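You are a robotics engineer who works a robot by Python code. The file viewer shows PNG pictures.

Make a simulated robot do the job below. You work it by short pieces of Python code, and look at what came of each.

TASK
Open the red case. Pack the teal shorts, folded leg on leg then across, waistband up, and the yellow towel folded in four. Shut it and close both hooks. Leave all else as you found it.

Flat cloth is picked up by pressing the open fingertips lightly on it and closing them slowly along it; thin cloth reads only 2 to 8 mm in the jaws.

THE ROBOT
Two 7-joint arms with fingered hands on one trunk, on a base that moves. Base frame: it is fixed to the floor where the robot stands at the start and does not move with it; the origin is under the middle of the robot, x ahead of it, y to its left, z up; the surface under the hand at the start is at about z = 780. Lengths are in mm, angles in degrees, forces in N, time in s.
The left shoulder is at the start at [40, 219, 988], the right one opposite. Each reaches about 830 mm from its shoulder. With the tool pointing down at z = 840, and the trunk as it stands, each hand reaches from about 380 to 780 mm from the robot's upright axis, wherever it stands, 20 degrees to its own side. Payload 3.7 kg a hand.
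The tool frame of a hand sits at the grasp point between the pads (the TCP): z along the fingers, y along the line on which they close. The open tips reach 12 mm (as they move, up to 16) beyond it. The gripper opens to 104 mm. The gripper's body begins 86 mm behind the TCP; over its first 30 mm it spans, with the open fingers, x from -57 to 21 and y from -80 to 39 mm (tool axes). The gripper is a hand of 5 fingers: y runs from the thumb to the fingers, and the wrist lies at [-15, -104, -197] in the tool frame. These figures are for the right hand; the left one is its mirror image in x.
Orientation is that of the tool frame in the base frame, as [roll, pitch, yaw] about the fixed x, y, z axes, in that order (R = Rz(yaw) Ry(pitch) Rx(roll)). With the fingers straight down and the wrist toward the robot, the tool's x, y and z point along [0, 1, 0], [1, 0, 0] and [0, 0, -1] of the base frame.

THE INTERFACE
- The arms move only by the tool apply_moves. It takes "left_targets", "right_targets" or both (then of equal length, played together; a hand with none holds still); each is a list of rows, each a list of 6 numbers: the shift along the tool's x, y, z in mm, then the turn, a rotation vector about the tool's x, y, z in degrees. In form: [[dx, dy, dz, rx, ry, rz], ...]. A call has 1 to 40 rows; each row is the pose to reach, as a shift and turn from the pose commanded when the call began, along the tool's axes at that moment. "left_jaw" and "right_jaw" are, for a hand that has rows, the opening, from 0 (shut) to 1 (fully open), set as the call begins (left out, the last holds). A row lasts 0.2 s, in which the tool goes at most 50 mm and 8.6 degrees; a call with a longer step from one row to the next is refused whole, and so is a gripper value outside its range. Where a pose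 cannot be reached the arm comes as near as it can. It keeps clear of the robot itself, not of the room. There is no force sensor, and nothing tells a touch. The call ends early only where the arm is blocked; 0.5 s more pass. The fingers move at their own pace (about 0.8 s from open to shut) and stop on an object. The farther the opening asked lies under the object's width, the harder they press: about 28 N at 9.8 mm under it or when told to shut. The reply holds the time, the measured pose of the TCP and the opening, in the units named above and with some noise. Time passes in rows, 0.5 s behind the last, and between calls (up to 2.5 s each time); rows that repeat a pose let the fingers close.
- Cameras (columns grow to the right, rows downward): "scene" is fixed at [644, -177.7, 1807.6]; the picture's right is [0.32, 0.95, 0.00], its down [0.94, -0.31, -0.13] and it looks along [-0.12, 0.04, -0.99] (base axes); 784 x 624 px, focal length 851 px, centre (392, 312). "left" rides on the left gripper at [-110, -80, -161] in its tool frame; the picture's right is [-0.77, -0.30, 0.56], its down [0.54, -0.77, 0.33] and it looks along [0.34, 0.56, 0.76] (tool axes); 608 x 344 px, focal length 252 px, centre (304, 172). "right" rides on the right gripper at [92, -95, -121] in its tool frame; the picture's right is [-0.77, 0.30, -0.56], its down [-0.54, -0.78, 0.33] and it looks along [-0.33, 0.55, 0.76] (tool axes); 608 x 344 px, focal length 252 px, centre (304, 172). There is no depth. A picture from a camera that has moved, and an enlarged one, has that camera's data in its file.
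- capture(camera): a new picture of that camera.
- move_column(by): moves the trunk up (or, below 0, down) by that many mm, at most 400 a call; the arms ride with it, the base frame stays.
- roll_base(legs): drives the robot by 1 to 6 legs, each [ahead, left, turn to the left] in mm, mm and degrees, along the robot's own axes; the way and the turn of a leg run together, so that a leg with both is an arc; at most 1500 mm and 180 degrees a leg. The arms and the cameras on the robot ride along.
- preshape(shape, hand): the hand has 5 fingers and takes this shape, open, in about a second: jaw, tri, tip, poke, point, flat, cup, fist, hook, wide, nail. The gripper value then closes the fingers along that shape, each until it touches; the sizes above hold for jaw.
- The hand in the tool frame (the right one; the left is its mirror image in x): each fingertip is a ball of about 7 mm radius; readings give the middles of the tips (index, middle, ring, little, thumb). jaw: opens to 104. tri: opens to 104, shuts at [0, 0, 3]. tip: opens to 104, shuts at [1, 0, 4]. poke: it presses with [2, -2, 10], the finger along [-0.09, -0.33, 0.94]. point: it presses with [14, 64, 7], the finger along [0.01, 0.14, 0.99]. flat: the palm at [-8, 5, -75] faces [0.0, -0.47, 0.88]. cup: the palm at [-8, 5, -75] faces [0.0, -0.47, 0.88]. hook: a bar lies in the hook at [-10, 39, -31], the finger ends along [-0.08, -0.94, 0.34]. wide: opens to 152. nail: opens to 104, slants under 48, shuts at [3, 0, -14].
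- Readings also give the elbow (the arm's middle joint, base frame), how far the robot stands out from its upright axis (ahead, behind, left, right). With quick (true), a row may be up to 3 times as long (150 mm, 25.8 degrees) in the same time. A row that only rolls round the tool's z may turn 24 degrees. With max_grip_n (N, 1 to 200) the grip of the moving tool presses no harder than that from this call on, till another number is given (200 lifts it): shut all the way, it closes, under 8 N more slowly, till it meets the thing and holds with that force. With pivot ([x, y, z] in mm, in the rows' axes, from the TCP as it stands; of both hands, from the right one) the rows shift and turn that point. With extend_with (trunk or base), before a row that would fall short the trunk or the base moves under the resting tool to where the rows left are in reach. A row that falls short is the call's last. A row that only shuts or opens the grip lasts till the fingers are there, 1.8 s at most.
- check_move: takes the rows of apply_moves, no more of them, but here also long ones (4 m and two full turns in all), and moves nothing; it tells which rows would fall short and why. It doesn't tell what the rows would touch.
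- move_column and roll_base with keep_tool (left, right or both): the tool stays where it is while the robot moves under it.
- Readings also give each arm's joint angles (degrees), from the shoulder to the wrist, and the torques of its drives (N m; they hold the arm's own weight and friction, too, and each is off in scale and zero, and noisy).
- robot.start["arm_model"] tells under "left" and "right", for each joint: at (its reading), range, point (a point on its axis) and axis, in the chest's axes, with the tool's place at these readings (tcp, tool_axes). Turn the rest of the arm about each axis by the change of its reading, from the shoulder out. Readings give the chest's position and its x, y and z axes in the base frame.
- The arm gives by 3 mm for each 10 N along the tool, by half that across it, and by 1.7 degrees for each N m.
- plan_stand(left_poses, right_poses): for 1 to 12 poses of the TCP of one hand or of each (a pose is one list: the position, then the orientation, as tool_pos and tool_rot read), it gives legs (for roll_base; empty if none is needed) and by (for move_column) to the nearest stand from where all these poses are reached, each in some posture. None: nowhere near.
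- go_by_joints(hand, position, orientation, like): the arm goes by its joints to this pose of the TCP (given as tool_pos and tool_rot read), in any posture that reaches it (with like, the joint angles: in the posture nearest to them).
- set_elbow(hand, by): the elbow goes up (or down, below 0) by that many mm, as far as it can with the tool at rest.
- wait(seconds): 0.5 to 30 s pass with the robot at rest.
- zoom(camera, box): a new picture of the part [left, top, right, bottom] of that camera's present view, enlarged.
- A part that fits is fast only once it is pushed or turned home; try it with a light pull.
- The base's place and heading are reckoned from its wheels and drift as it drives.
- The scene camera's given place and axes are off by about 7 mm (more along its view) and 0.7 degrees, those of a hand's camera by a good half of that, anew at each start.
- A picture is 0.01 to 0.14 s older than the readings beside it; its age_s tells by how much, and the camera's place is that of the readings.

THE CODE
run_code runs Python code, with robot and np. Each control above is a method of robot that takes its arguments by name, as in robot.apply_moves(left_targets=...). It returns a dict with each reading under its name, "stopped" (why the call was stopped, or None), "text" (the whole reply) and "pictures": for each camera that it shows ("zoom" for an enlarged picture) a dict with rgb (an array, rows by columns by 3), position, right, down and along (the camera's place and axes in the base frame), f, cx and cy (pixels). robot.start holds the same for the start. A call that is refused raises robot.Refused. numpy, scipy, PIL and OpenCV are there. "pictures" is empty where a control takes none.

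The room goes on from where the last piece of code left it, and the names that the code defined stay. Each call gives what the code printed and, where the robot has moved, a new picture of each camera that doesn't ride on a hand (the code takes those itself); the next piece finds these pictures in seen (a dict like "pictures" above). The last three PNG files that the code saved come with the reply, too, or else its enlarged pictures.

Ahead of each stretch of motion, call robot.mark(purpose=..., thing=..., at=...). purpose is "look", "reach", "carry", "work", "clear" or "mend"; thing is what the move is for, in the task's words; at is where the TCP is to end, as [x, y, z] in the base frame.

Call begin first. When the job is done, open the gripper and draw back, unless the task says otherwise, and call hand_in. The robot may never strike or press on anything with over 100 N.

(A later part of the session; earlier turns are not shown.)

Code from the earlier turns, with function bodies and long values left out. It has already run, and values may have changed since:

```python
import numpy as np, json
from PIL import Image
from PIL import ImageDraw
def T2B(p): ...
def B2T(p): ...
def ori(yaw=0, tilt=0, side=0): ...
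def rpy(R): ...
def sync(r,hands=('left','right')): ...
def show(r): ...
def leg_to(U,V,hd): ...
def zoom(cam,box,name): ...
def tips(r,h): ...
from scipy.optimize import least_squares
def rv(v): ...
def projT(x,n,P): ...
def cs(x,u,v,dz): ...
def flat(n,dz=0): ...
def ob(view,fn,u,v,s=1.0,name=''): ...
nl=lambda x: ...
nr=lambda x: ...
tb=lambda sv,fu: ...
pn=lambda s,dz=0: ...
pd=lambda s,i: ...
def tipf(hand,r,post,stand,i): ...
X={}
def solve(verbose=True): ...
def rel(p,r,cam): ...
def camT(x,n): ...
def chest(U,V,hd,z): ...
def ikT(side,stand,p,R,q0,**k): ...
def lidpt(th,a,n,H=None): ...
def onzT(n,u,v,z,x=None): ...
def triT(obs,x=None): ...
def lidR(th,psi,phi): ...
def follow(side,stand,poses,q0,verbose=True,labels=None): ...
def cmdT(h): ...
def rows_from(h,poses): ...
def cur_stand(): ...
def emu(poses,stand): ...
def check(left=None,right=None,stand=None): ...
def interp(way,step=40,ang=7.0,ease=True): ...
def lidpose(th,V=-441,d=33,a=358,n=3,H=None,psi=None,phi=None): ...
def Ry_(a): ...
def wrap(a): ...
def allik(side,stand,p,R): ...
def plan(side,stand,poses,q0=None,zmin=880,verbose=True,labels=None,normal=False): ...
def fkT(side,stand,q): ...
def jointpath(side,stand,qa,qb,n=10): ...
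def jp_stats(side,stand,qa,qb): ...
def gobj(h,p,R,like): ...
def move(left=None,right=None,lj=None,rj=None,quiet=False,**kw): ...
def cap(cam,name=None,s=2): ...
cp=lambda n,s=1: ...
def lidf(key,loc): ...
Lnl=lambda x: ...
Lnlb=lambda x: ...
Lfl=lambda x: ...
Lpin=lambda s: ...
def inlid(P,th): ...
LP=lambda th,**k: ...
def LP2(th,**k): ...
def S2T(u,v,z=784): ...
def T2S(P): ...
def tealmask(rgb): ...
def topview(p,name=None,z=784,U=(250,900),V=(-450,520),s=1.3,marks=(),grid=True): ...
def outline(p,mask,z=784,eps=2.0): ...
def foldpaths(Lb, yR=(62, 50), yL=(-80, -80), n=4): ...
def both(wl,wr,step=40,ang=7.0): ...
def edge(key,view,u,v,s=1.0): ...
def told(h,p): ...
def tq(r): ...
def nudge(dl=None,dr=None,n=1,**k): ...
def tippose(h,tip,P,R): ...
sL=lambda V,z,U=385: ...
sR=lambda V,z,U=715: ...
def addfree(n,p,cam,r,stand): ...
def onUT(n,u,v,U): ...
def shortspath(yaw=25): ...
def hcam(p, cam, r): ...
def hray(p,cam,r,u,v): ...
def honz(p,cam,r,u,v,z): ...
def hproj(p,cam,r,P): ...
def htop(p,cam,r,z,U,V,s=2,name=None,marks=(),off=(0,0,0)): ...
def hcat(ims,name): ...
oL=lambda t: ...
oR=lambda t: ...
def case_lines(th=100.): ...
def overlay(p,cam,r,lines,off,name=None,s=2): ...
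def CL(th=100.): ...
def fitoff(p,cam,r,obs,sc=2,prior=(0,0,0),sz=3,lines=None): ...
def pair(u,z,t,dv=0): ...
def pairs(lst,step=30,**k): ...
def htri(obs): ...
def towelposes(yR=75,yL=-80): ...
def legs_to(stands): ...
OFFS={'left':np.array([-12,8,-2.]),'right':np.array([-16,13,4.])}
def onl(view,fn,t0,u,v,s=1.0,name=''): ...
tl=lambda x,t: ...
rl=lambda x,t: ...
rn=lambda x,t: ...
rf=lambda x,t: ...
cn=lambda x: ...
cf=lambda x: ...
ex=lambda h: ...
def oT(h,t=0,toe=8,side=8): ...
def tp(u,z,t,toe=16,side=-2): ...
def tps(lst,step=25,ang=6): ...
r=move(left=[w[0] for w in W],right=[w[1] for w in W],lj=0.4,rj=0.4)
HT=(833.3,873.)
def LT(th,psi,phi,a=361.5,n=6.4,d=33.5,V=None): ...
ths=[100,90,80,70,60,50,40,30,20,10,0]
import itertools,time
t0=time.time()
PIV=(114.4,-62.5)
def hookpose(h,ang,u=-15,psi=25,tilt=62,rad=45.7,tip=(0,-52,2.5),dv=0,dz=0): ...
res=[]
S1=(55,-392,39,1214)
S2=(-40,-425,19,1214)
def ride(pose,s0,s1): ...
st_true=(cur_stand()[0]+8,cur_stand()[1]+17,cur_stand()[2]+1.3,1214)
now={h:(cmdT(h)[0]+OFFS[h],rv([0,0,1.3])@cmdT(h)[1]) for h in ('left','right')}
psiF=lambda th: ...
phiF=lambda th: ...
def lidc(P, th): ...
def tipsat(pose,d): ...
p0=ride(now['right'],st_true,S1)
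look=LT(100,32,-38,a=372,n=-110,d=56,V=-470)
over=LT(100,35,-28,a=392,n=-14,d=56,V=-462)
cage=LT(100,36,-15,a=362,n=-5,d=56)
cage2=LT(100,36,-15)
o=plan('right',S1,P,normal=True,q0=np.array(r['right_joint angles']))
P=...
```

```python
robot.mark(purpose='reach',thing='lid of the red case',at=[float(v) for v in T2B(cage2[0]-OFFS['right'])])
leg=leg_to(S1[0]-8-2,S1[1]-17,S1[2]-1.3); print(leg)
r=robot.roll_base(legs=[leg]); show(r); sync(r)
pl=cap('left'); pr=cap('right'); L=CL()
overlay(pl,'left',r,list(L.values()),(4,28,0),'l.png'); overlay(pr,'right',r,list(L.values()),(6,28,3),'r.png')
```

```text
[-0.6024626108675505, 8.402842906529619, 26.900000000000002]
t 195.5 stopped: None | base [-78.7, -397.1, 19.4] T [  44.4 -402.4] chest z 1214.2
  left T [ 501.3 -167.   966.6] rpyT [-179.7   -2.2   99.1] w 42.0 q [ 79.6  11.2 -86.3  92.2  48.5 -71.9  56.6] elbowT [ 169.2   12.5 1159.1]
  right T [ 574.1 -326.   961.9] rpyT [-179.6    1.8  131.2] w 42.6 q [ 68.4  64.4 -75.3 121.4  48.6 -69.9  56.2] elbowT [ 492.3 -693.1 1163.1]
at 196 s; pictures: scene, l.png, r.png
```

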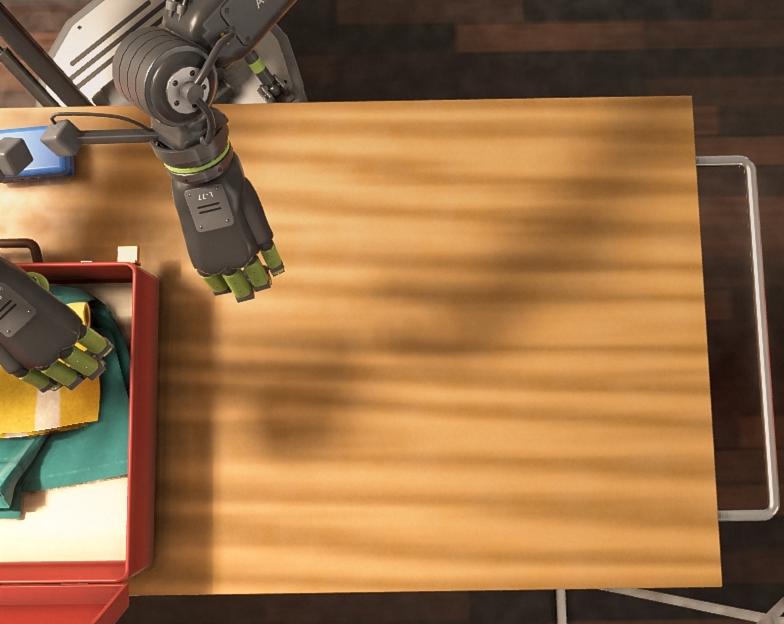

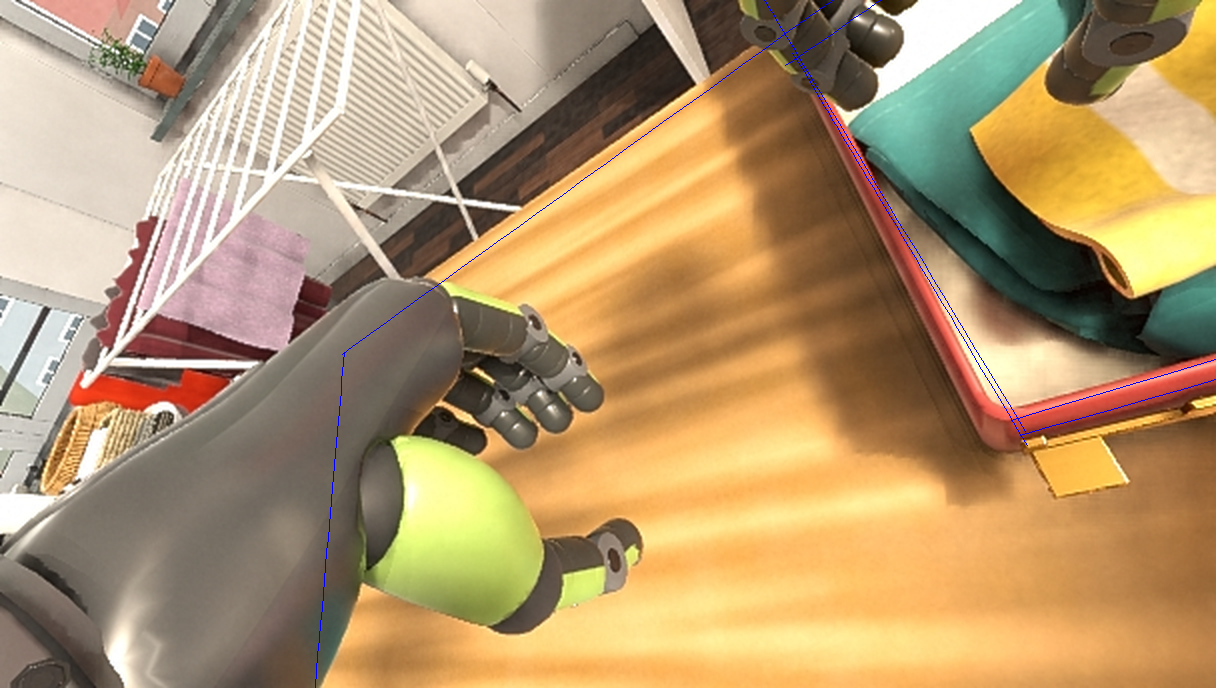

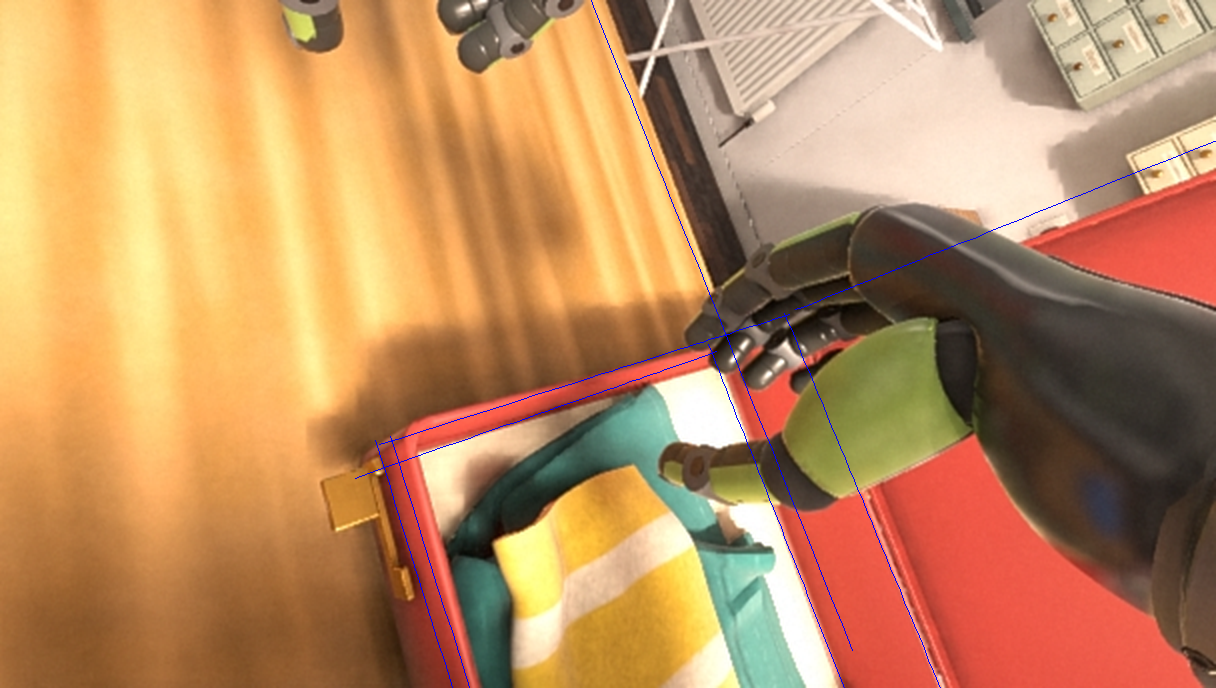

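```python
fr=fitoff(pr,'right',r,[('rimL',450,419),('rimL',680,356),('rimFo',394,470),('rimFo',452,680),('rimFi',421,460),('rimFi',470,660),('tfar',608,2),('tfar',705,258),('lidL',1060,231),('lidL',1210,174),('flB',730,385),('flB',841,680),('rimBi',865,497),('rimBi',932,680)],prior=(4,28,3))
fl=fitoff(pl,'left',r,[('rimL',830,125),('rimL',975,385),('rimFi',1030,402),('rimFi',1210,354),('tfar',470,244),('tfar',740,54)],prior=(4,28,0))
```

```text
right offset [ 1.1 29.7  1.   0.   0.2  2.7] res [ 0.2  1.9 -2.7 -1.6  2.6  0.9  0.9 -0.9  1.2  0.4 -0.4  2.6  0.8 -2.2]
left offset [-2.9 20.4 -3.1 -0.2  0.6  1.6] res [ 1.  -1.   0.1 -0.6 -0.7 -0.1]
at 196 s; pictures: none, as the robot has not moved
```

```python
REG={}
def setreg(h,tcp_told,off,hd): REG[h]=(np.array(tcp_told,float),np.array(off,float),hd)
def toT(h,pose):
    a,o,hd=REG[h]; Rz=rv([0,0,-hd]); return (a+Rz@(np.array(pose[0],float)-a-o),Rz@pose[1])
def toTrue(h,pose):
    a,o,hd=REG[h]; Rz=rv([0,0,hd]); return (a+o+Rz@(np.array(pose[0],float)-a),Rz@pose[1])
setreg('right',B2T(r['right_tool_pos']),fr[:3]+[0,0,2],2.5); setreg('left',B2T(r['left_tool_pos']),[-4,23,-1.5],2.5)
cs_=cur_stand(); b=toTrue('right',(np.array([cs_[0],cs_[1],0]),np.eye(3)))[0]; S1t=(b[0],b[1],cs_[2]+2.5,1214); print('true stand',S1t)
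Wl=hookpose('left',-24,u=-95,dv=25,dz=70); print(np.round(Wl[0]))
Wl1=toT('left',ride(Wl,S2,S1t))
look=LT(100,32,-36,a=362,n=-105,d=56,V=-468)
A,B=both([Wl1],[toT('right',look)],step=45,ang=8); print(len(A),np.round(Wl1[0]))
c=check(left=A,right=B)
o=plan('left',cur_stand(),A[::2],normal=True,q0=np.array(r['left_joint angles']))
P=[toT('right',p) for p in [look,LT(100,35,-28,a=390,n=-14,d=56,V=-462),LT(100,36,-15,a=363.5)]]
o=plan('right',cur_stand(),P,normal=True,q0=np.array(r['right_joint angles']))
```

```text
true stand (np.float64(54.60219994501176), np.float64(-400.5573824089329), np.float64(39.4), 1214)
[ 409. -277.  933.]
11 [ 430. -125.  935.]
every row is in reach
left fingertips at the last pose, as now bent (base frame): [[385.0, -261.0, 958.0], [392.0, -245.0, 958.0], [397.0, -230.0, 959.0], [394.0, -211.0, 967.0], [363.0, -244.0, 908.0]]
right fingertips at the last pose, as now bent (base frame): [[637.0, -747.0, 1269.0], [632.0, -760.0, 1259.0], [623.0, -773.0, 1254.0], [612.0, -790.0, 1256.0], [594.0, -718.0, 1246.0]]
   0 [ 498. -165.  965.] [ 83.  14. -92.  95.  47. -67.  61.] mg 37 el [ 164.   22. 1174.] wr [ 384. -172. 1157.]
   1 [ 483. -157.  959.] [ 82.  22. -99. 107.  30. -57.  74.] mg 40 el [ 127.   51. 1172.] wr [ 330. -155. 1122.]
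   2 [ 469. -148.  952.] [  82.   28. -108.  113.    4.  -50.   92.] mg 39 el [  95.   69. 1167.] wr [ 285. -137. 1078.]
   3 [ 455. -140.  946.] [  76.   34. -112.  114.  -26.  -47.  108.] mg 35 el [  61.   80. 1142.] wr [ 248. -117. 1029.]
   4 [ 440. -131.  939.] [  73.   37. -118.  111.  -57.  -50.  130.] mg 29 el [  44.   82. 1127.] wr [223. -96. 976.]
   5 [ 430. -125.  935.] [  70.   36. -123.  105.  -75.  -58.  143.] mg 24 el [  41.   79. 1115.] wr [211. -80. 935.]
   0 [ 807. -518. 1257.] [ 87.  81. -58.  97.  49. -69.  77.] mg 40 el [ 451. -768. 1223.] wr [ 620. -575. 1366.]
   1 [ 903. -516. 1266.] [ 94.  64. -56.  58.  58. -64.  53.] mg 40 el [ 501. -687. 1238.] wr [ 734. -592. 1390.]
   2 [ 910. -502. 1230.] [ 97.  55. -51.  37.  66. -68.  35.] mg 40 el [ 516. -642. 1250.] wr [ 778. -605. 1378.]
at 196 s; pictures: scene
```

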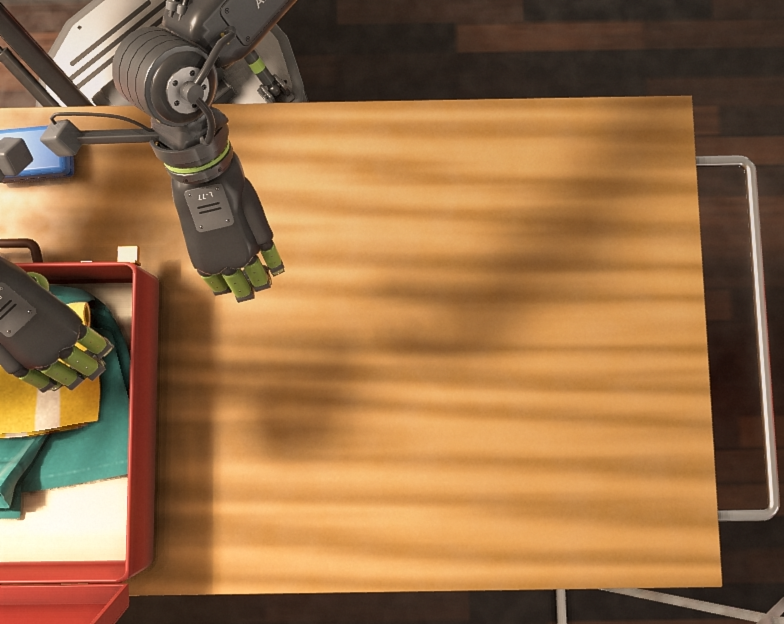

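```python
r=move(left=A,right=B,lj=0.87,rj=0.4)
pr=cap('right'); tcpT=B2T(r['right_tool_pos']); offn=toTrue('right',(tcpT,np.eye(3)))[0]-tcpT; print(offn)
def overlay2(p,cam,r,lines,name=None,s=2,pts=()):
    im=Image.fromarray(p['rgb']).resize((p['rgb'].shape[1]*s,p['rgb'].shape[0]*s),Image.LANCZOS); d=ImageDraw.Draw(im); o,R=toTrue(cam,hcam(p,cam,r))
    for a,b in lines:
        Q=(np.linspace(a,b,40)-o)@R; Q=Q[Q[:,2]>20]
        if len(Q)>1: d.line([(s*(p['cx']+p['f']*q[0]/q[2]),s*(p['cy']+p['f']*q[1]/q[2])) for q in Q],fill=(0,0,255),width=1)
    for P in pts:
        q=(np.array(P)-o)@R
        if q[2]>20: x,y=s*(p['cx']+p['f']*q[0]/q[2]),s*(p['cy']+p['f']*q[1]/q[2]); d.ellipse([x-3,y-3,x+3,y+3],outline=(255,0,255))
    if name: im.save(name)
    return im
overlay2(pr,'right',r,case_lines(100),'r.png',pts=[toTrue('right',(B2T(t),np.eye(3)))[0] for t in tips(r,'right')])
```

```text
t 199.0 stopped: None | base [-78.7, -397.1, 19.4] T [  44.4 -402.4] chest z 1214.7
  left T [ 430.  -125.5  935.3] rpyT [118.   -0.1  82. ] w 91.8 q [  3.8  19.6 -29.4 104.9 -64.4  12.2  85.3] elbowT [ -82.4 -107.8  915.1]
  right T [ 805.9 -518.  1257.7] rpyT [155.6 -31.3  81.5] w 42.6 q [ 82.2  80.2 -51.5  96.8  47.9 -70.6  76. ] elbowT [ 451.8 -764.5 1218. ]
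   err left [ 0.4 -0.4  0.7] w 91.8
   err right [-0.7  0.3  0.4] w 42.6
[ 9.3 40.   3. ]
at 199 s; pictures: scene, r.png
```

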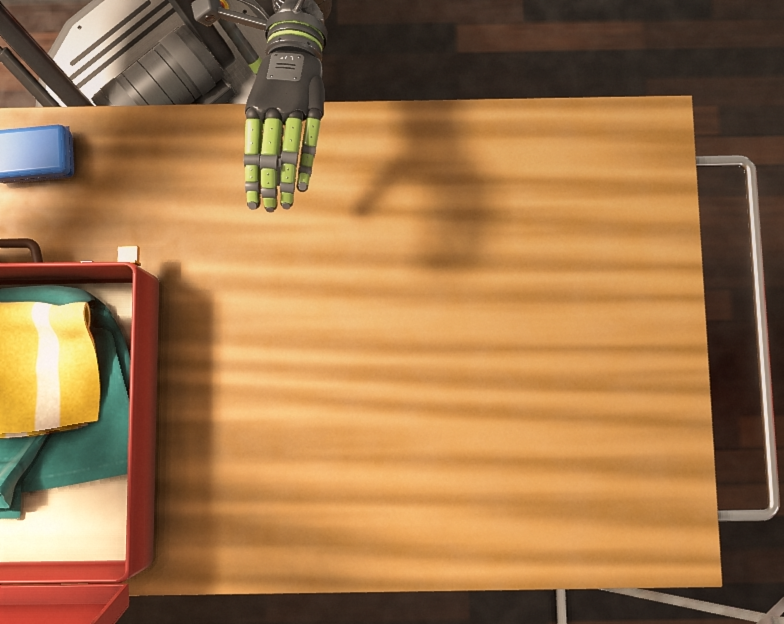

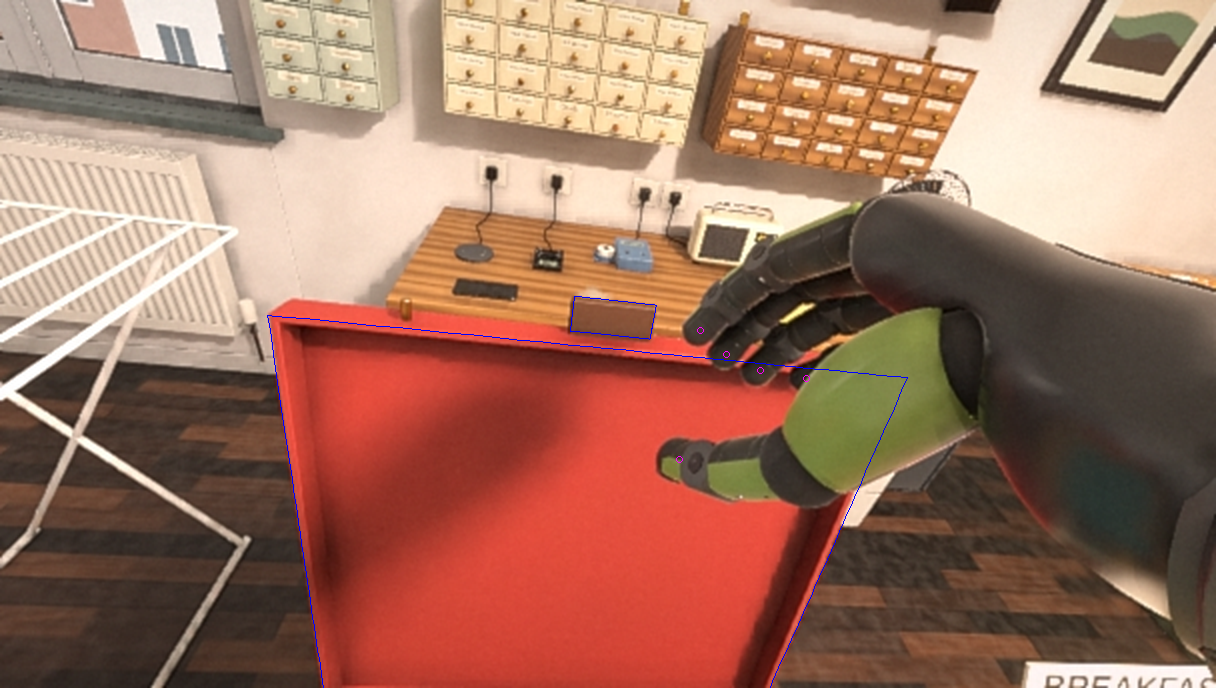

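```python
way=[LT(100,34,-31,a=386,n=-50,d=56,V=-464),LT(100,35,-26,a=386,n=-12,d=56,V=-459),LT(100,36,-16,a=364,n=5,d=33.5,V=-451)]
way=[toT('right',p) for p in way]
B=interp([cmdT('right')]+way,22,5); print(len(B))
for p in B: 
    tt=[lidc(t,100) for t in tipsat(toTrue('right',p),56)]; print([ (float(t[0]),float(t[2])) for t in tt])
c=check(right=B)
```

```text
8
[(396.2, -49.6), (387.1, -49.6), (381.8, -51.1), (383.0, -56.3), (366.4, -95.9)]
[(403.0, -30.0), (393.8, -30.0), (388.3, -31.3), (389.5, -36.3), (374.6, -77.2)]
[(409.9, -10.4), (400.5, -10.4), (394.9, -11.6), (395.9, -16.2), (382.8, -58.5)]
[(411.8, 10.0), (402.3, 10.0), (396.5, 8.9), (397.5, 4.7), (386.4, -39.2)]
[(409.9, 30.9), (400.2, 30.9), (394.4, 30.0), (395.3, 26.3), (386.4, -19.5)]
[(399.7, 41.5), (389.8, 41.5), (383.9, 40.9), (384.9, 38.0), (379.1, -10.4)]
[(384.6, 46.0), (374.7, 46.0), (368.7, 45.7), (369.7, 43.8), (367.6, -7.5)]
[(377.1, 48.2), (367.1, 48.2), (361.1, 48.0), (362.0, 46.6), (361.9, -6.0)]
every row is in reach
right fingertips at the last pose, as now bent (base frame): [[744.0, -758.0, 1235.0], [738.0, -769.0, 1224.0], [731.0, -783.0, 1218.0], [723.0, -801.0, 1219.0], [692.0, -734.0, 1228.0]]
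at 199 s; pictures: scene
```

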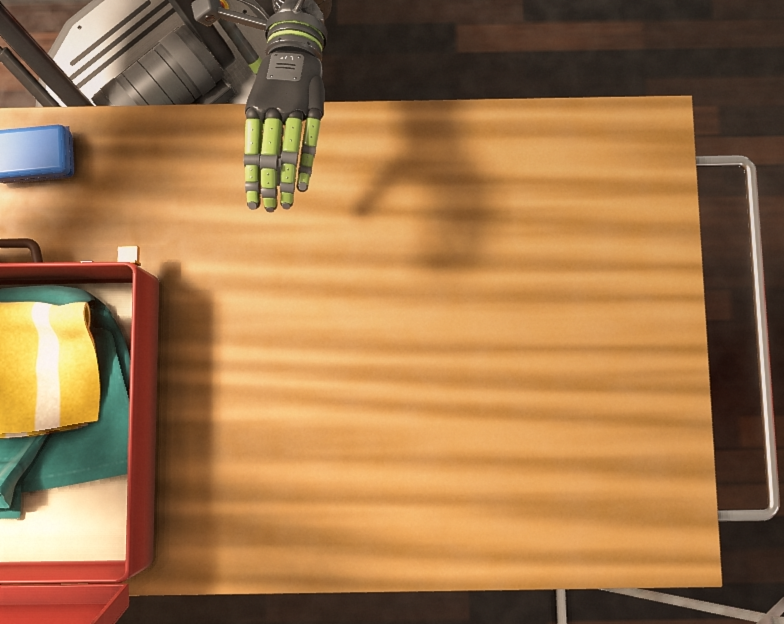

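```python
r=move(right=B)
pr=cap('right')
overlay2(pr,'right',r,case_lines(100),'r.png',pts=[toTrue('right',(B2T(t),np.eye(3)))[0] for t in tips(r,'right')])
zr=zoom('right',[250,120,450,290],'z.png')
print([list(lidc(toTrue('right',(B2T(t),np.eye(3)))[0],100)) for t in tips(r,'right')])
```

```text
t 202.0 stopped: None | base [-78.7, -397.1, 19.4] T [  44.4 -402.4] chest z 1213.6
  left T [ 430.1 -125.5  935.3] rpyT [118.   -0.1  82. ] w 91.8 q [  3.9  19.9 -29.6 105.1 -64.3  11.9  85.4] elbowT [ -82.9 -106.9  914. ]
  right T [ 908.8 -499.9 1232.2] rpyT [176.3 -35.5  80.1] w 42.6 q [ 95.7  55.6 -51.   41.   64.5 -68.3  38.1] elbowT [ 512.6 -647.8 1245.9]
   err right [-0.3  0.4  0.9] w 42.6
[[np.float64(378.9), np.float64(-453.3), np.float64(47.4)], [np.float64(367.7), np.float64(-466.4), np.float64(47.0)], [np.float64(362.2), np.float64(-482.1), np.float64(45.6)], [np.float64(361.6), np.float64(-502.0), np.float64(45.4)], [np.float64(362.1), np.float64(-448.7), np.float64(-7.3)]]
at 202 s; pictures: scene, r.png, z.png
```

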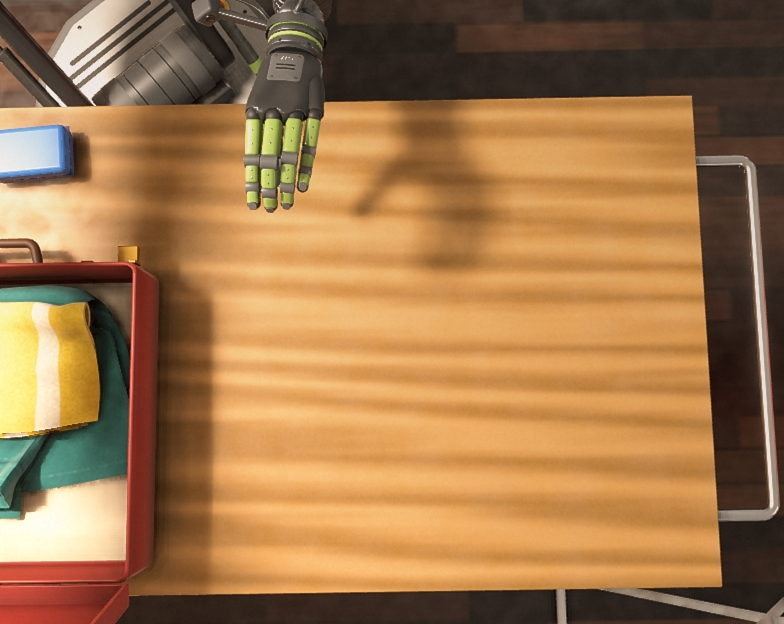

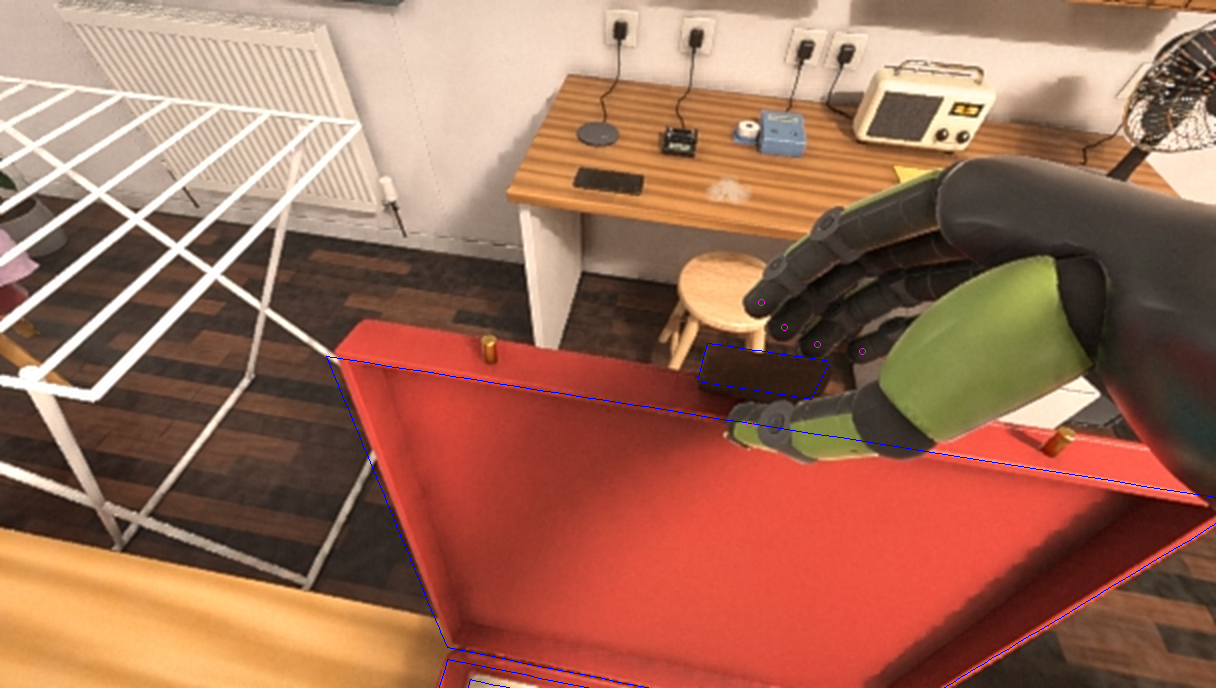

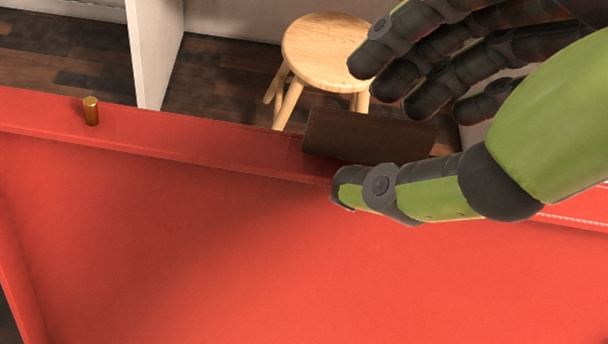

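```python
def LTt(th,**k): return toT('right',LT(th,psiF(th),phiF(th),**{**dict(a=361.5,V=-448-3*np.clip(th/100,0,1)),**k}))
robot.mark(purpose='work',thing='lid of the red case',at=[float(v) for v in T2B(LTt(0)[0])])
ths=[100,100,99.3,98,96,93.5,90.5,87,83,79,75,71.5,68.5,66.8,66]
B=[LTt(th,a=np.interp(th,[66,100],[361,362.5]),n=np.interp(th,[80,100],[6.4,5])) for th in ths]
c=check(right=B)
if 'every' in c['text']:
    r=move(right=B,rj=0.19); tq(r)
    pr=cap('right')
    overlay2(pr,'right',r,case_lines(66),'r.png',pts=[toTrue('right',(B2T(t),np.eye(3)))[0] for t in tips(r,'right')])
    zr=zoom('right',[250,120,450,290],'z.png')
```

```text
every row is in reach
right fingertips at the last pose, as now bent (base frame): [[542.0, -678.0, 1229.0], [541.0, -693.0, 1220.0], [537.0, -708.0, 1215.0], [530.0, -727.0, 1217.0], [497.0, -663.0, 1197.0]]
t 206.1 stopped: None | base [-78.7, -397.1, 19.4] T [  44.4 -402.4] chest z 1214.8
  left T [ 429.7 -125.7  935.5] rpyT [118.   -0.1  82. ] w 91.8 q [  3.8  19.6 -29.4 104.8 -64.2  12.2  85.1] elbowT [ -82.4 -107.9  915.1]
  right T [ 696.3 -487.8 1214.4] rpyT [145.  -29.6 102.2] w 19.9 q [ 72.1 101.9 -57.2 125.1  44.  -48.1  90.8] elbowT [ 363.2 -835.4 1241. ]
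   err right [-0.8  0.5  1.1] w 19.9
left tq [10.81, 0.07, 1.48, 4.84, 0.31, 0.06, -0.01] tips [[-6.0, 51.9, 3.7], [11.3, 52.2, 3.7], [27.1, 52.6, 0.2], [42.8, 51.9, -16.3], [0.2, -54.3, 2.9]]
right tq [3.88, 4.14, 7.05, -1.9, -0.97, 0.64, -0.15] tips [[5.8, 16.9, 5.6], [-11.0, 17.1, 4.3], [-27.0, 17.2, 0.0], [-42.9, 19.7, -11.9], [0.0, -17.7, 3.2]]
at 206 s; pictures: scene, r.png, z.png
```

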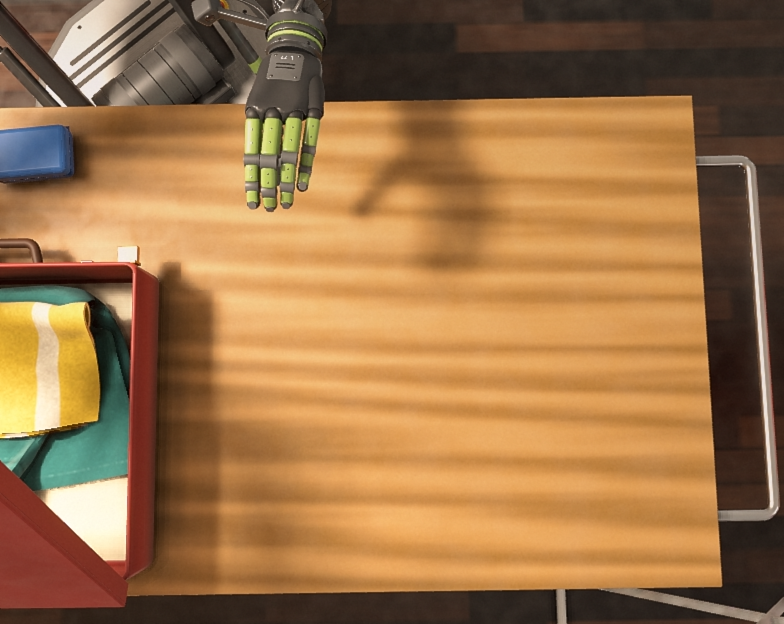

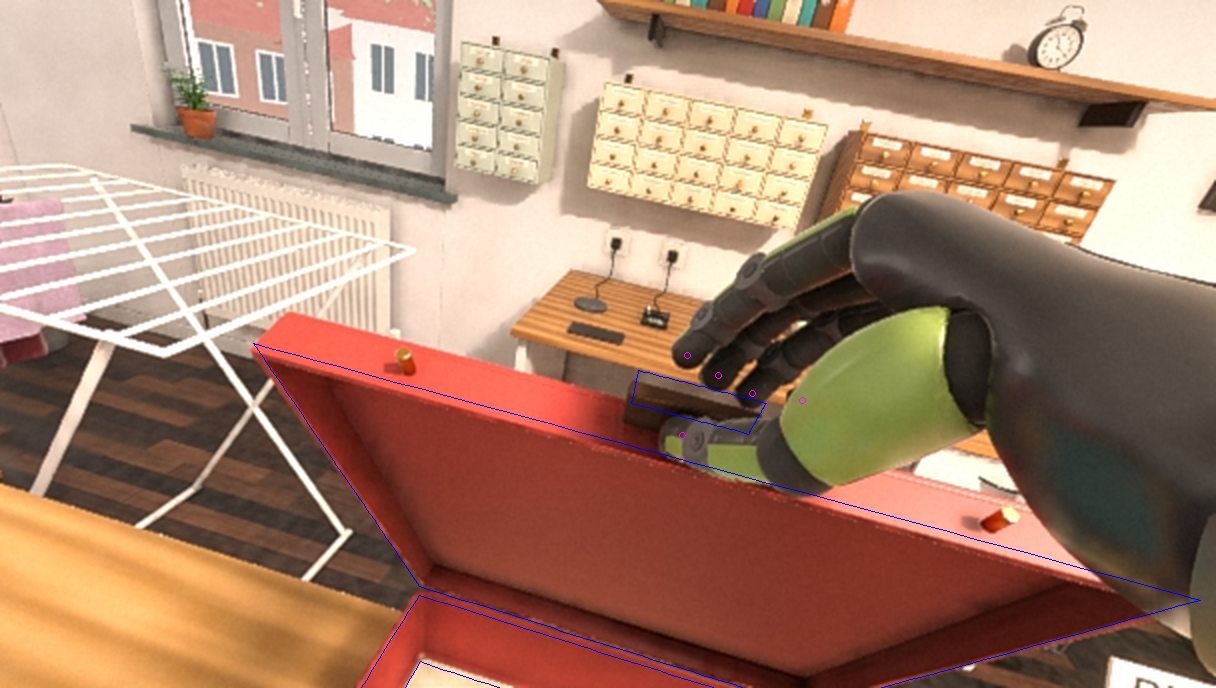

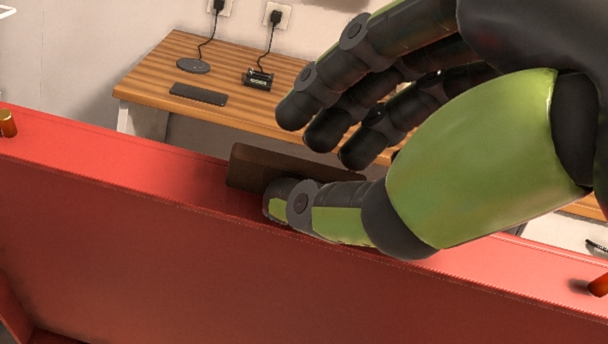

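```python
def lidP(th,u,v,dz):
    h=np.array([X['hinge'][0],0,X['hinge'][1]]); return cs(X,*(h+rv([0,th,0])@(np.array([u,v,dz],float)-h)))
def fitlid(p,cam,r,obs,th0,sc=2,sth=2.,upd=False,sp=(6,6,6),syaw=1.):
    # fits a shift + small turn of the hand on top of REG, and the lid angle
    tcp=toTrue(cam,(B2T(r[cam+'_tool_pos']),np.eye(3)))[0]; o0,R0c=toTrue(cam,hcam(p,cam,r))
    def res(v):
        L=CL(th0+v[6]); Rz=rv(v[3:6]); o=tcp+Rz@(o0-tcp)+v[:3]; R=Rz@R0c; out=[]
        for k,u,w in obs:
            d=R@np.array([(u/sc-p['cx'])/p['f'],(w/sc-p['cy'])/p['f'],1]); d/=np.linalg.norm(d)
            if isinstance(k,str):
                a,b=L[k]; n=np.cross(d,b-a); out.append(n@(a-o)/np.linalg.norm(n)/1.)
            elif k[0]=='lid': out+=list(np.cross(lidP(th0+v[6],*k[1:])-o,d)/1.)
            else: out+=list(np.cross(cs(X,*k[1:])-o,d)/1.)
        return np.r_[out,v[:3]/np.array(sp),v[3:5]/.5,v[5]/syaw,v[6]/sth]
    s=least_squares(res,np.zeros(7),loss='soft_l1'); v=s.x; print(cam,'shift',np.round(v[:3],1),'turn',np.round(v[3:6],2),'theta',round(th0+v[6],1),'res',np.round(res(v)[:-7],1))
    if upd:
        tt=B2T(r[cam+'_tool_pos']); setreg(cam,tt,tcp+v[:3]-tt,REG[cam][2]+v[5])
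    return v
print(X['tab'],X['hinge'],X['lb'],X['case'])
obs=[('lidtop',300,361),('lidtop',600,447),('lidtop',900,523),('lidtop',1100,578),('lidL',285,385),('lidL',400,560),('lidR',1140,627),('lidR',920,680),
     (('lid',0,114.4,-13),409,370),(('lid',0,-114.4,-13),988,526),('rimL',410,607),('rimL',368,680),('rimBi',440,600),('rimBi',700,682),('tfar',10,490),('tfar',380,602),(('lid',-21.5,24,-4.7),634,377)]
v=fitlid(pr,'right',r,obs,66,upd=True)
th=66+v[6]; print([list(lidc(toTrue('right',(B2T(t),np.eye(3)))[0],th)) for t in tips(r,'right')])
overlay2(pr,'right',r,case_lines(th),'r.png'); print(REG)
```

```text
[24.  21.9 -4.5] [352.5 -25.1] [  0.4 181.  -23.6] [ 481.8 -449.6   -0.7  181.   348.5  897.1]
right shift [-2.2 -0.7 -1.4] turn [ 0.2  0.3 -0. ] theta 65.1 res [ 1.3 -0.7  0.9  0.4  3.7 -3.4  1.2  2.3  0.1  0.2  0.3  1.2  1.1  0.4
  0.5 -2.1  1.1  0.4  1.3 -2.5  0.1 -0.2  0.2]
[[np.float64(366.3), np.float64(-446.5), np.float64(43.2)], [np.float64(358.3), np.float64(-461.4), np.float64(43.1)], [np.float64(353.2), np.float64(-477.1), np.float64(42.6)], [np.float64(354.8), np.float64(-497.1), np.float64(43.6)], [np.float64(362.1), np.float64(-450.4), np.float64(8.5)]]
{'right': (array([ 696.3, -487.8, 1214.4]), array([ 5.9, 34.5,  1.6]), np.float64(2.475152755951574)), 'left': (array([ 501.3, -167. ,  966.6]), array([-4. , 23. , -1.5]), 2.5)}
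at 206 s; pictures: r.png
```

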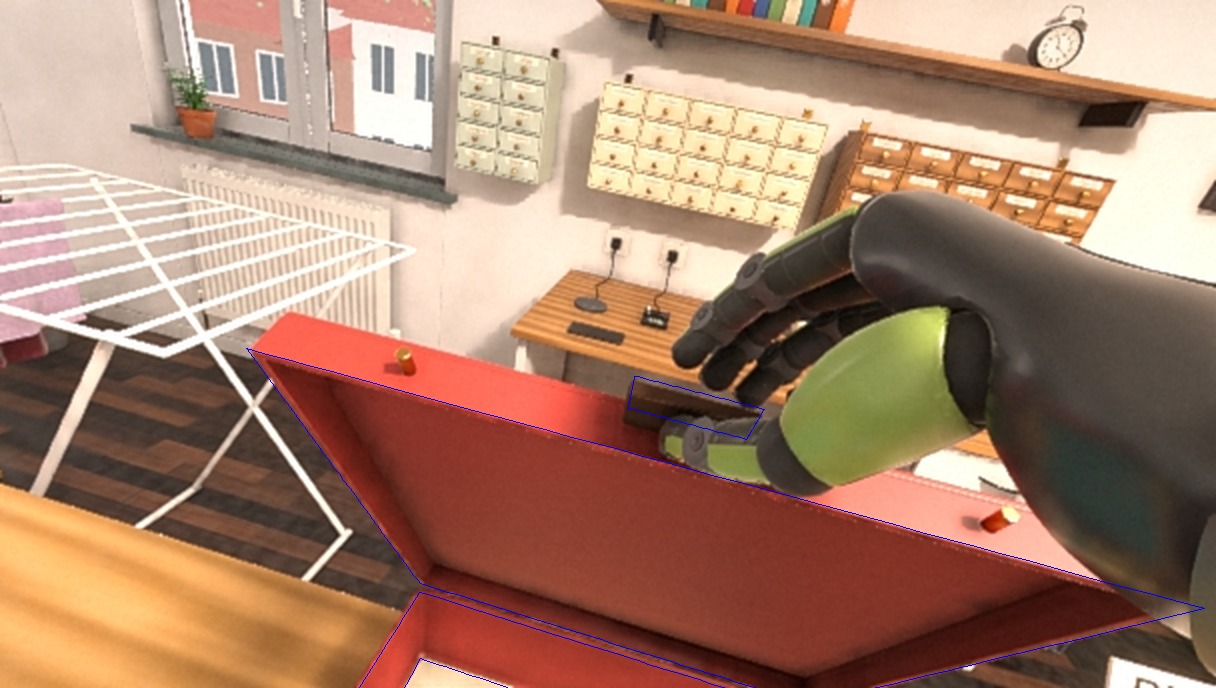

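```python
HT=(834.3,872.)
cs_=cur_stand(); b=toTrue('right',(np.array([cs_[0],cs_[1],0]),np.eye(3)))[0]; S1t=(b[0],b[1],cs_[2]+REG['right'][2],1214); print(S1t)
for st2 in [(-40,-425,19,1214),(-50,-420,22,1214),(-60,-420,22,1214),(-60,-410,26,1214),(-70,-400,20,1214),(-60,-440,26,1214)]:
    P=[LT(th,psiF(th),phiF(th)) for th in (66,55,45,35,25,15,5,0)]
    o=plan('right',st2,P,normal=True,verbose=False); hk=[]
    for h in ('left','right'):
        P=[hookpose(h,-24,u=-50)]+[hookpose(h,a) for a in (-24,20,70)]
        q=plan(h,st2,P,normal=True,verbose=False); hk.append(None if q is None else (round(q['margin']),list(np.round(q['Q'][1]))))
    lw=ride(toTrue('left',cmdT('left')),S1t,st2)
    print(st2,None if o is None else round(o['margin']),hk,np.round(lw[0]))
```

```text
(np.float64(50.29243942779215), np.float64(-401.78817357778314), np.float64(39.375152755951575), 1214)
(-40, -425, 19, 1214) 31 [(26, [np.float64(12.0), np.float64(3.0), np.float64(-25.0), np.float64(75.0), np.float64(131.0), np.float64(-25.0), np.float64(-123.0)]), (23, [np.float64(23.0), np.float64(68.0), np.float64(-84.0), np.float64(100.0), np.float64(-86.0), np.float64(-70.0), np.float64(149.0)])] [ 413. -277.  933.]
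(-50, -420, 22, 1214) 30 [(24, [np.float64(17.0), np.float64(1.0), np.float64(-31.0), np.float64(69.0), np.float64(139.0), np.float64(-25.0), np.float64(-129.0)]), (27, [np.float64(-21.0), np.float64(8.0), np.float64(25.0), np.float64(100.0), np.float64(136.0), np.float64(-30.0), np.float64(-121.0)])] [ 395. -249.  933.]
(-60, -420, 22, 1214) 30 [(24, [np.float64(19.0), np.float64(1.0), np.float64(-31.0), np.float64(66.0), np.float64(140.0), np.float64(-25.0), np.float64(-130.0)]), (27, [np.float64(-19.0), np.float64(9.0), np.float64(25.0), np.float64(98.0), np.float64(136.0), np.float64(-29.0), np.float64(-120.0)])] [ 385. -249.  933.]
(-60, -410, 26, 1214) 28 [(20, [np.float64(21.0), np.float64(-3.0), np.float64(-34.0), np.float64(62.0), np.float64(141.0), np.float64(-26.0), np.float64(-131.0)]), (26, [np.float64(-22.0), np.float64(7.0), np.float64(31.0), np.float64(99.0), np.float64(136.0), np.float64(-32.0), np.float64(-119.0)])] [ 372. -208.  933.]
(-70, -400, 20, 1214) 40 [(21, [np.float64(18.0), np.float64(-2.0), np.float64(-29.0), np.float64(66.0), np.float64(138.0), np.float64(-25.0), np.float64(-130.0)]), (24, [np.float64(-17.0), np.float64(13.0), np.float64(22.0), np.float64(95.0), np.float64(140.0), np.float64(-30.0), np.float64(-121.0)])] [ 381. -244.  933.]
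(-60, -440, 26, 1214) 30 [(22, [np.float64(22.0), np.float64(-1.0), np.float64(-32.0), np.float64(61.0), np.float64(137.0), np.float64(-29.0), np.float64(-127.0)]), (24, [np.float64(-6.0), np.float64(68.0), np.float64(-52.0), np.float64(100.0), np.float64(-90.0), np.float64(-66.0), np.float64(148.0)])] [ 372. -238.  933.]
at 206 s; pictures: none, as the robot has not moved
```

```python
S2=(-40,-425,20.5,1214)
bt=toT('right',(np.array([S2[0],S2[1],0.]),np.eye(3)))[0]; cs_=cur_stand(); bx=B2T([*r['robot x, y, heading'][:2],0])
leg=leg_to(bt[0]-(cs_[0]-bx[0]),bt[1]-(cs_[1]-bx[1]),S2[2]-2.5); print(leg)
r=robot.roll_base(legs=[leg],keep_tool='right'); show(r); sync(r); print(r['text'][:300])
pr=cap('right')
overlay2(pr,'right',r,case_lines(65),'r.png',pts=[toTrue('right',(B2T(t),np.eye(3)))[0] for t in tips(r,'right')])
pl=cap('left'); overlay2(pl,'left',r,case_lines(65),'l.png')
```

```text
[-90.24268952064126, 25.04023093445014, -18.9]
t 210.7 stopped: None | base [-170.2, -394.5, 0.7] T [ -43.7 -427.4] chest z 1213.8
  left T [ 412.2 -279.6  935.3] rpyT [118.   -0.1  63.6] w 91.8 q [  4.   19.9 -29.8 105.1 -64.4  11.8  85.5] elbowT [-67.4 -98.8 915.1]
  right T [ 701.2 -481.4 1213.7] rpyT [144.9 -29.3 102.5] w 17.6 q [ 80.1  53.1 -59.8  89.6  42.1 -48.   69.9] elbowT [ 334.4 -787.8 1188.9]
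t: 210.7
left_tool_pos: [309.1, -390.6, 935.3]
left_tool_rot: [118.0, -0.1, 46.1]
left_gripper_width: 91.8
left_shape: jaw
left_fingertips: [[-6.0, 51.9, 3.7], [11.3, 52.2, 3.7], [27.1, 52.6, 0.2], [42.8, 51.9, -16.3], [0.2, -54.3, 2.9]]
left_joint angles: [4.0, 19.9, -29.8, 105.1, -64.4, 11.8, 85.5
at 211 s; pictures: scene, r.png, l.png
```

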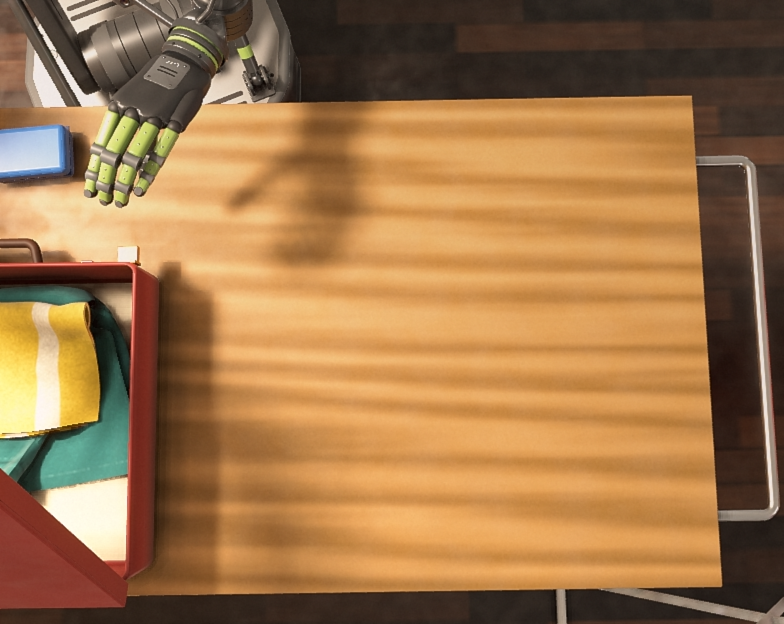

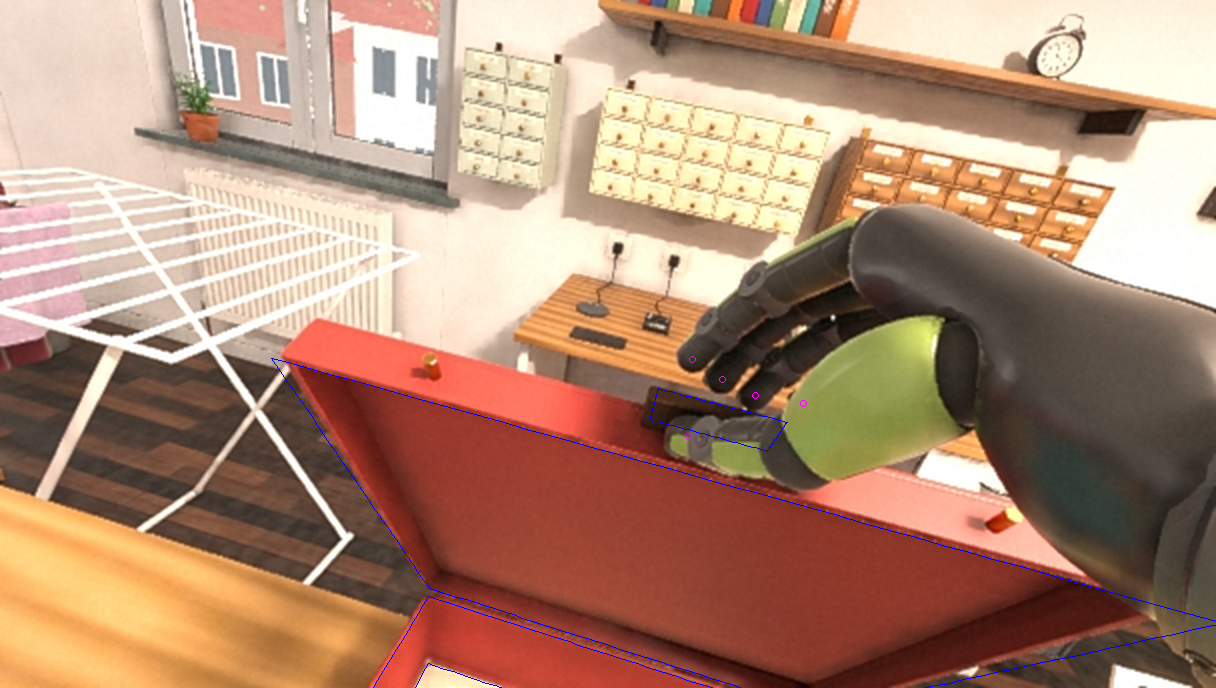

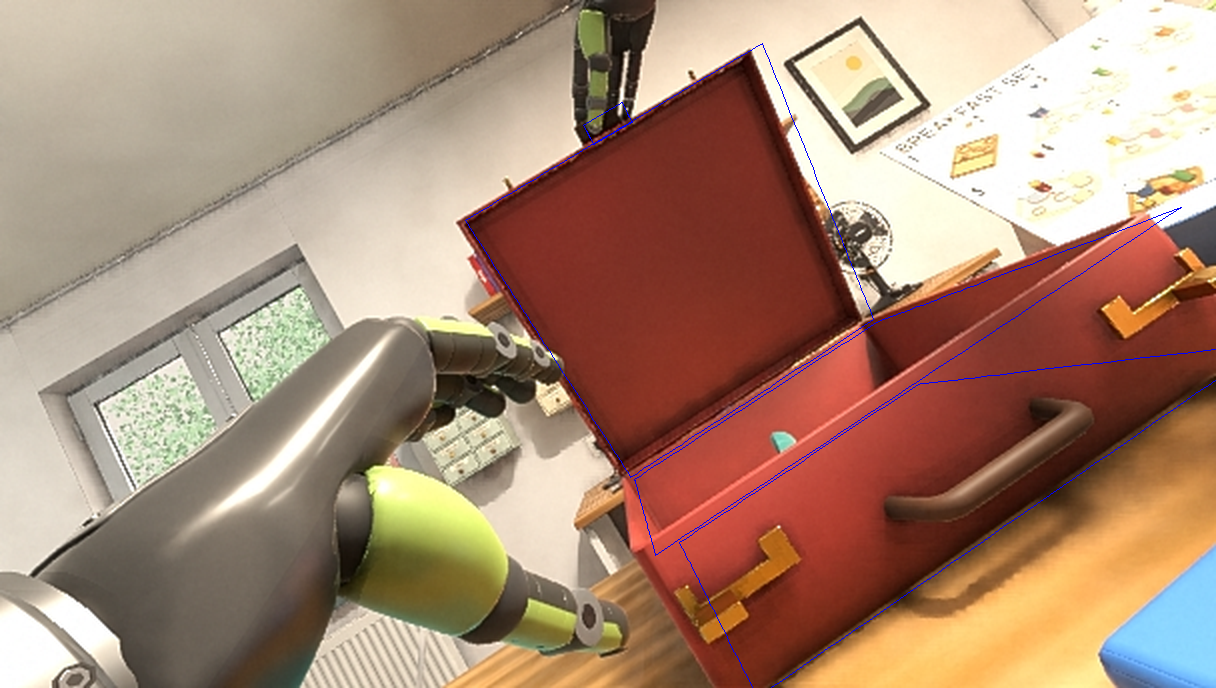

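```python
obs=[('lidtop',320,371),('lidtop',600,449),('lidtop',900,525),('lidtop',1070,573),('lidL',312,395),('lidL',415,562),('lidR',1125,625),('lidR',900,683),
     (('lid',0,114.4,-13),434,375),(('lid',0,-114.4,-13),992,527),('rimL',419,608),('rimL',378,680),('rimBi',450,603),('rimBi',700,680),('tfar',10,493),('tfar',400,612),(('lid',-21.9,24,-4.5),650,386)]
v=fitlid(pr,'right',r,obs,66,upd=True)
th=66+v[6]; print([list(map(float,lidc(toTrue('right',(B2T(t),np.eye(3)))[0],th))) for t in tips(r,'right')])
zl1=zoom('left',[310,250,450,330],'z1.png'); zl2=zoom('left',[510,100,608,180],'z2.png')
overlay2(pr,'right',r,case_lines(th),'r.png')
```

```text
right shift [-7.5 -2.4  1.5] turn [ 0.3 -0.  -0.5] theta 64.7 res [ 0.3 -0.9  0.6 -0.4  4.2 -0.1  0.5  2.   0.7 -1.5 -0.1  0.6  0.5  0.2
  0.9 -1.1  0.9  0.8  1.5 -0.2  0.4  0.3  0.7]
[[369.2, -442.4, 43.0], [361.3, -457.3, 42.8], [356.4, -473.1, 42.3], [358.1, -493.0, 43.3], [365.2, -446.2, 8.2]]
at 211 s; pictures: z1.png, z2.png, r.png
```

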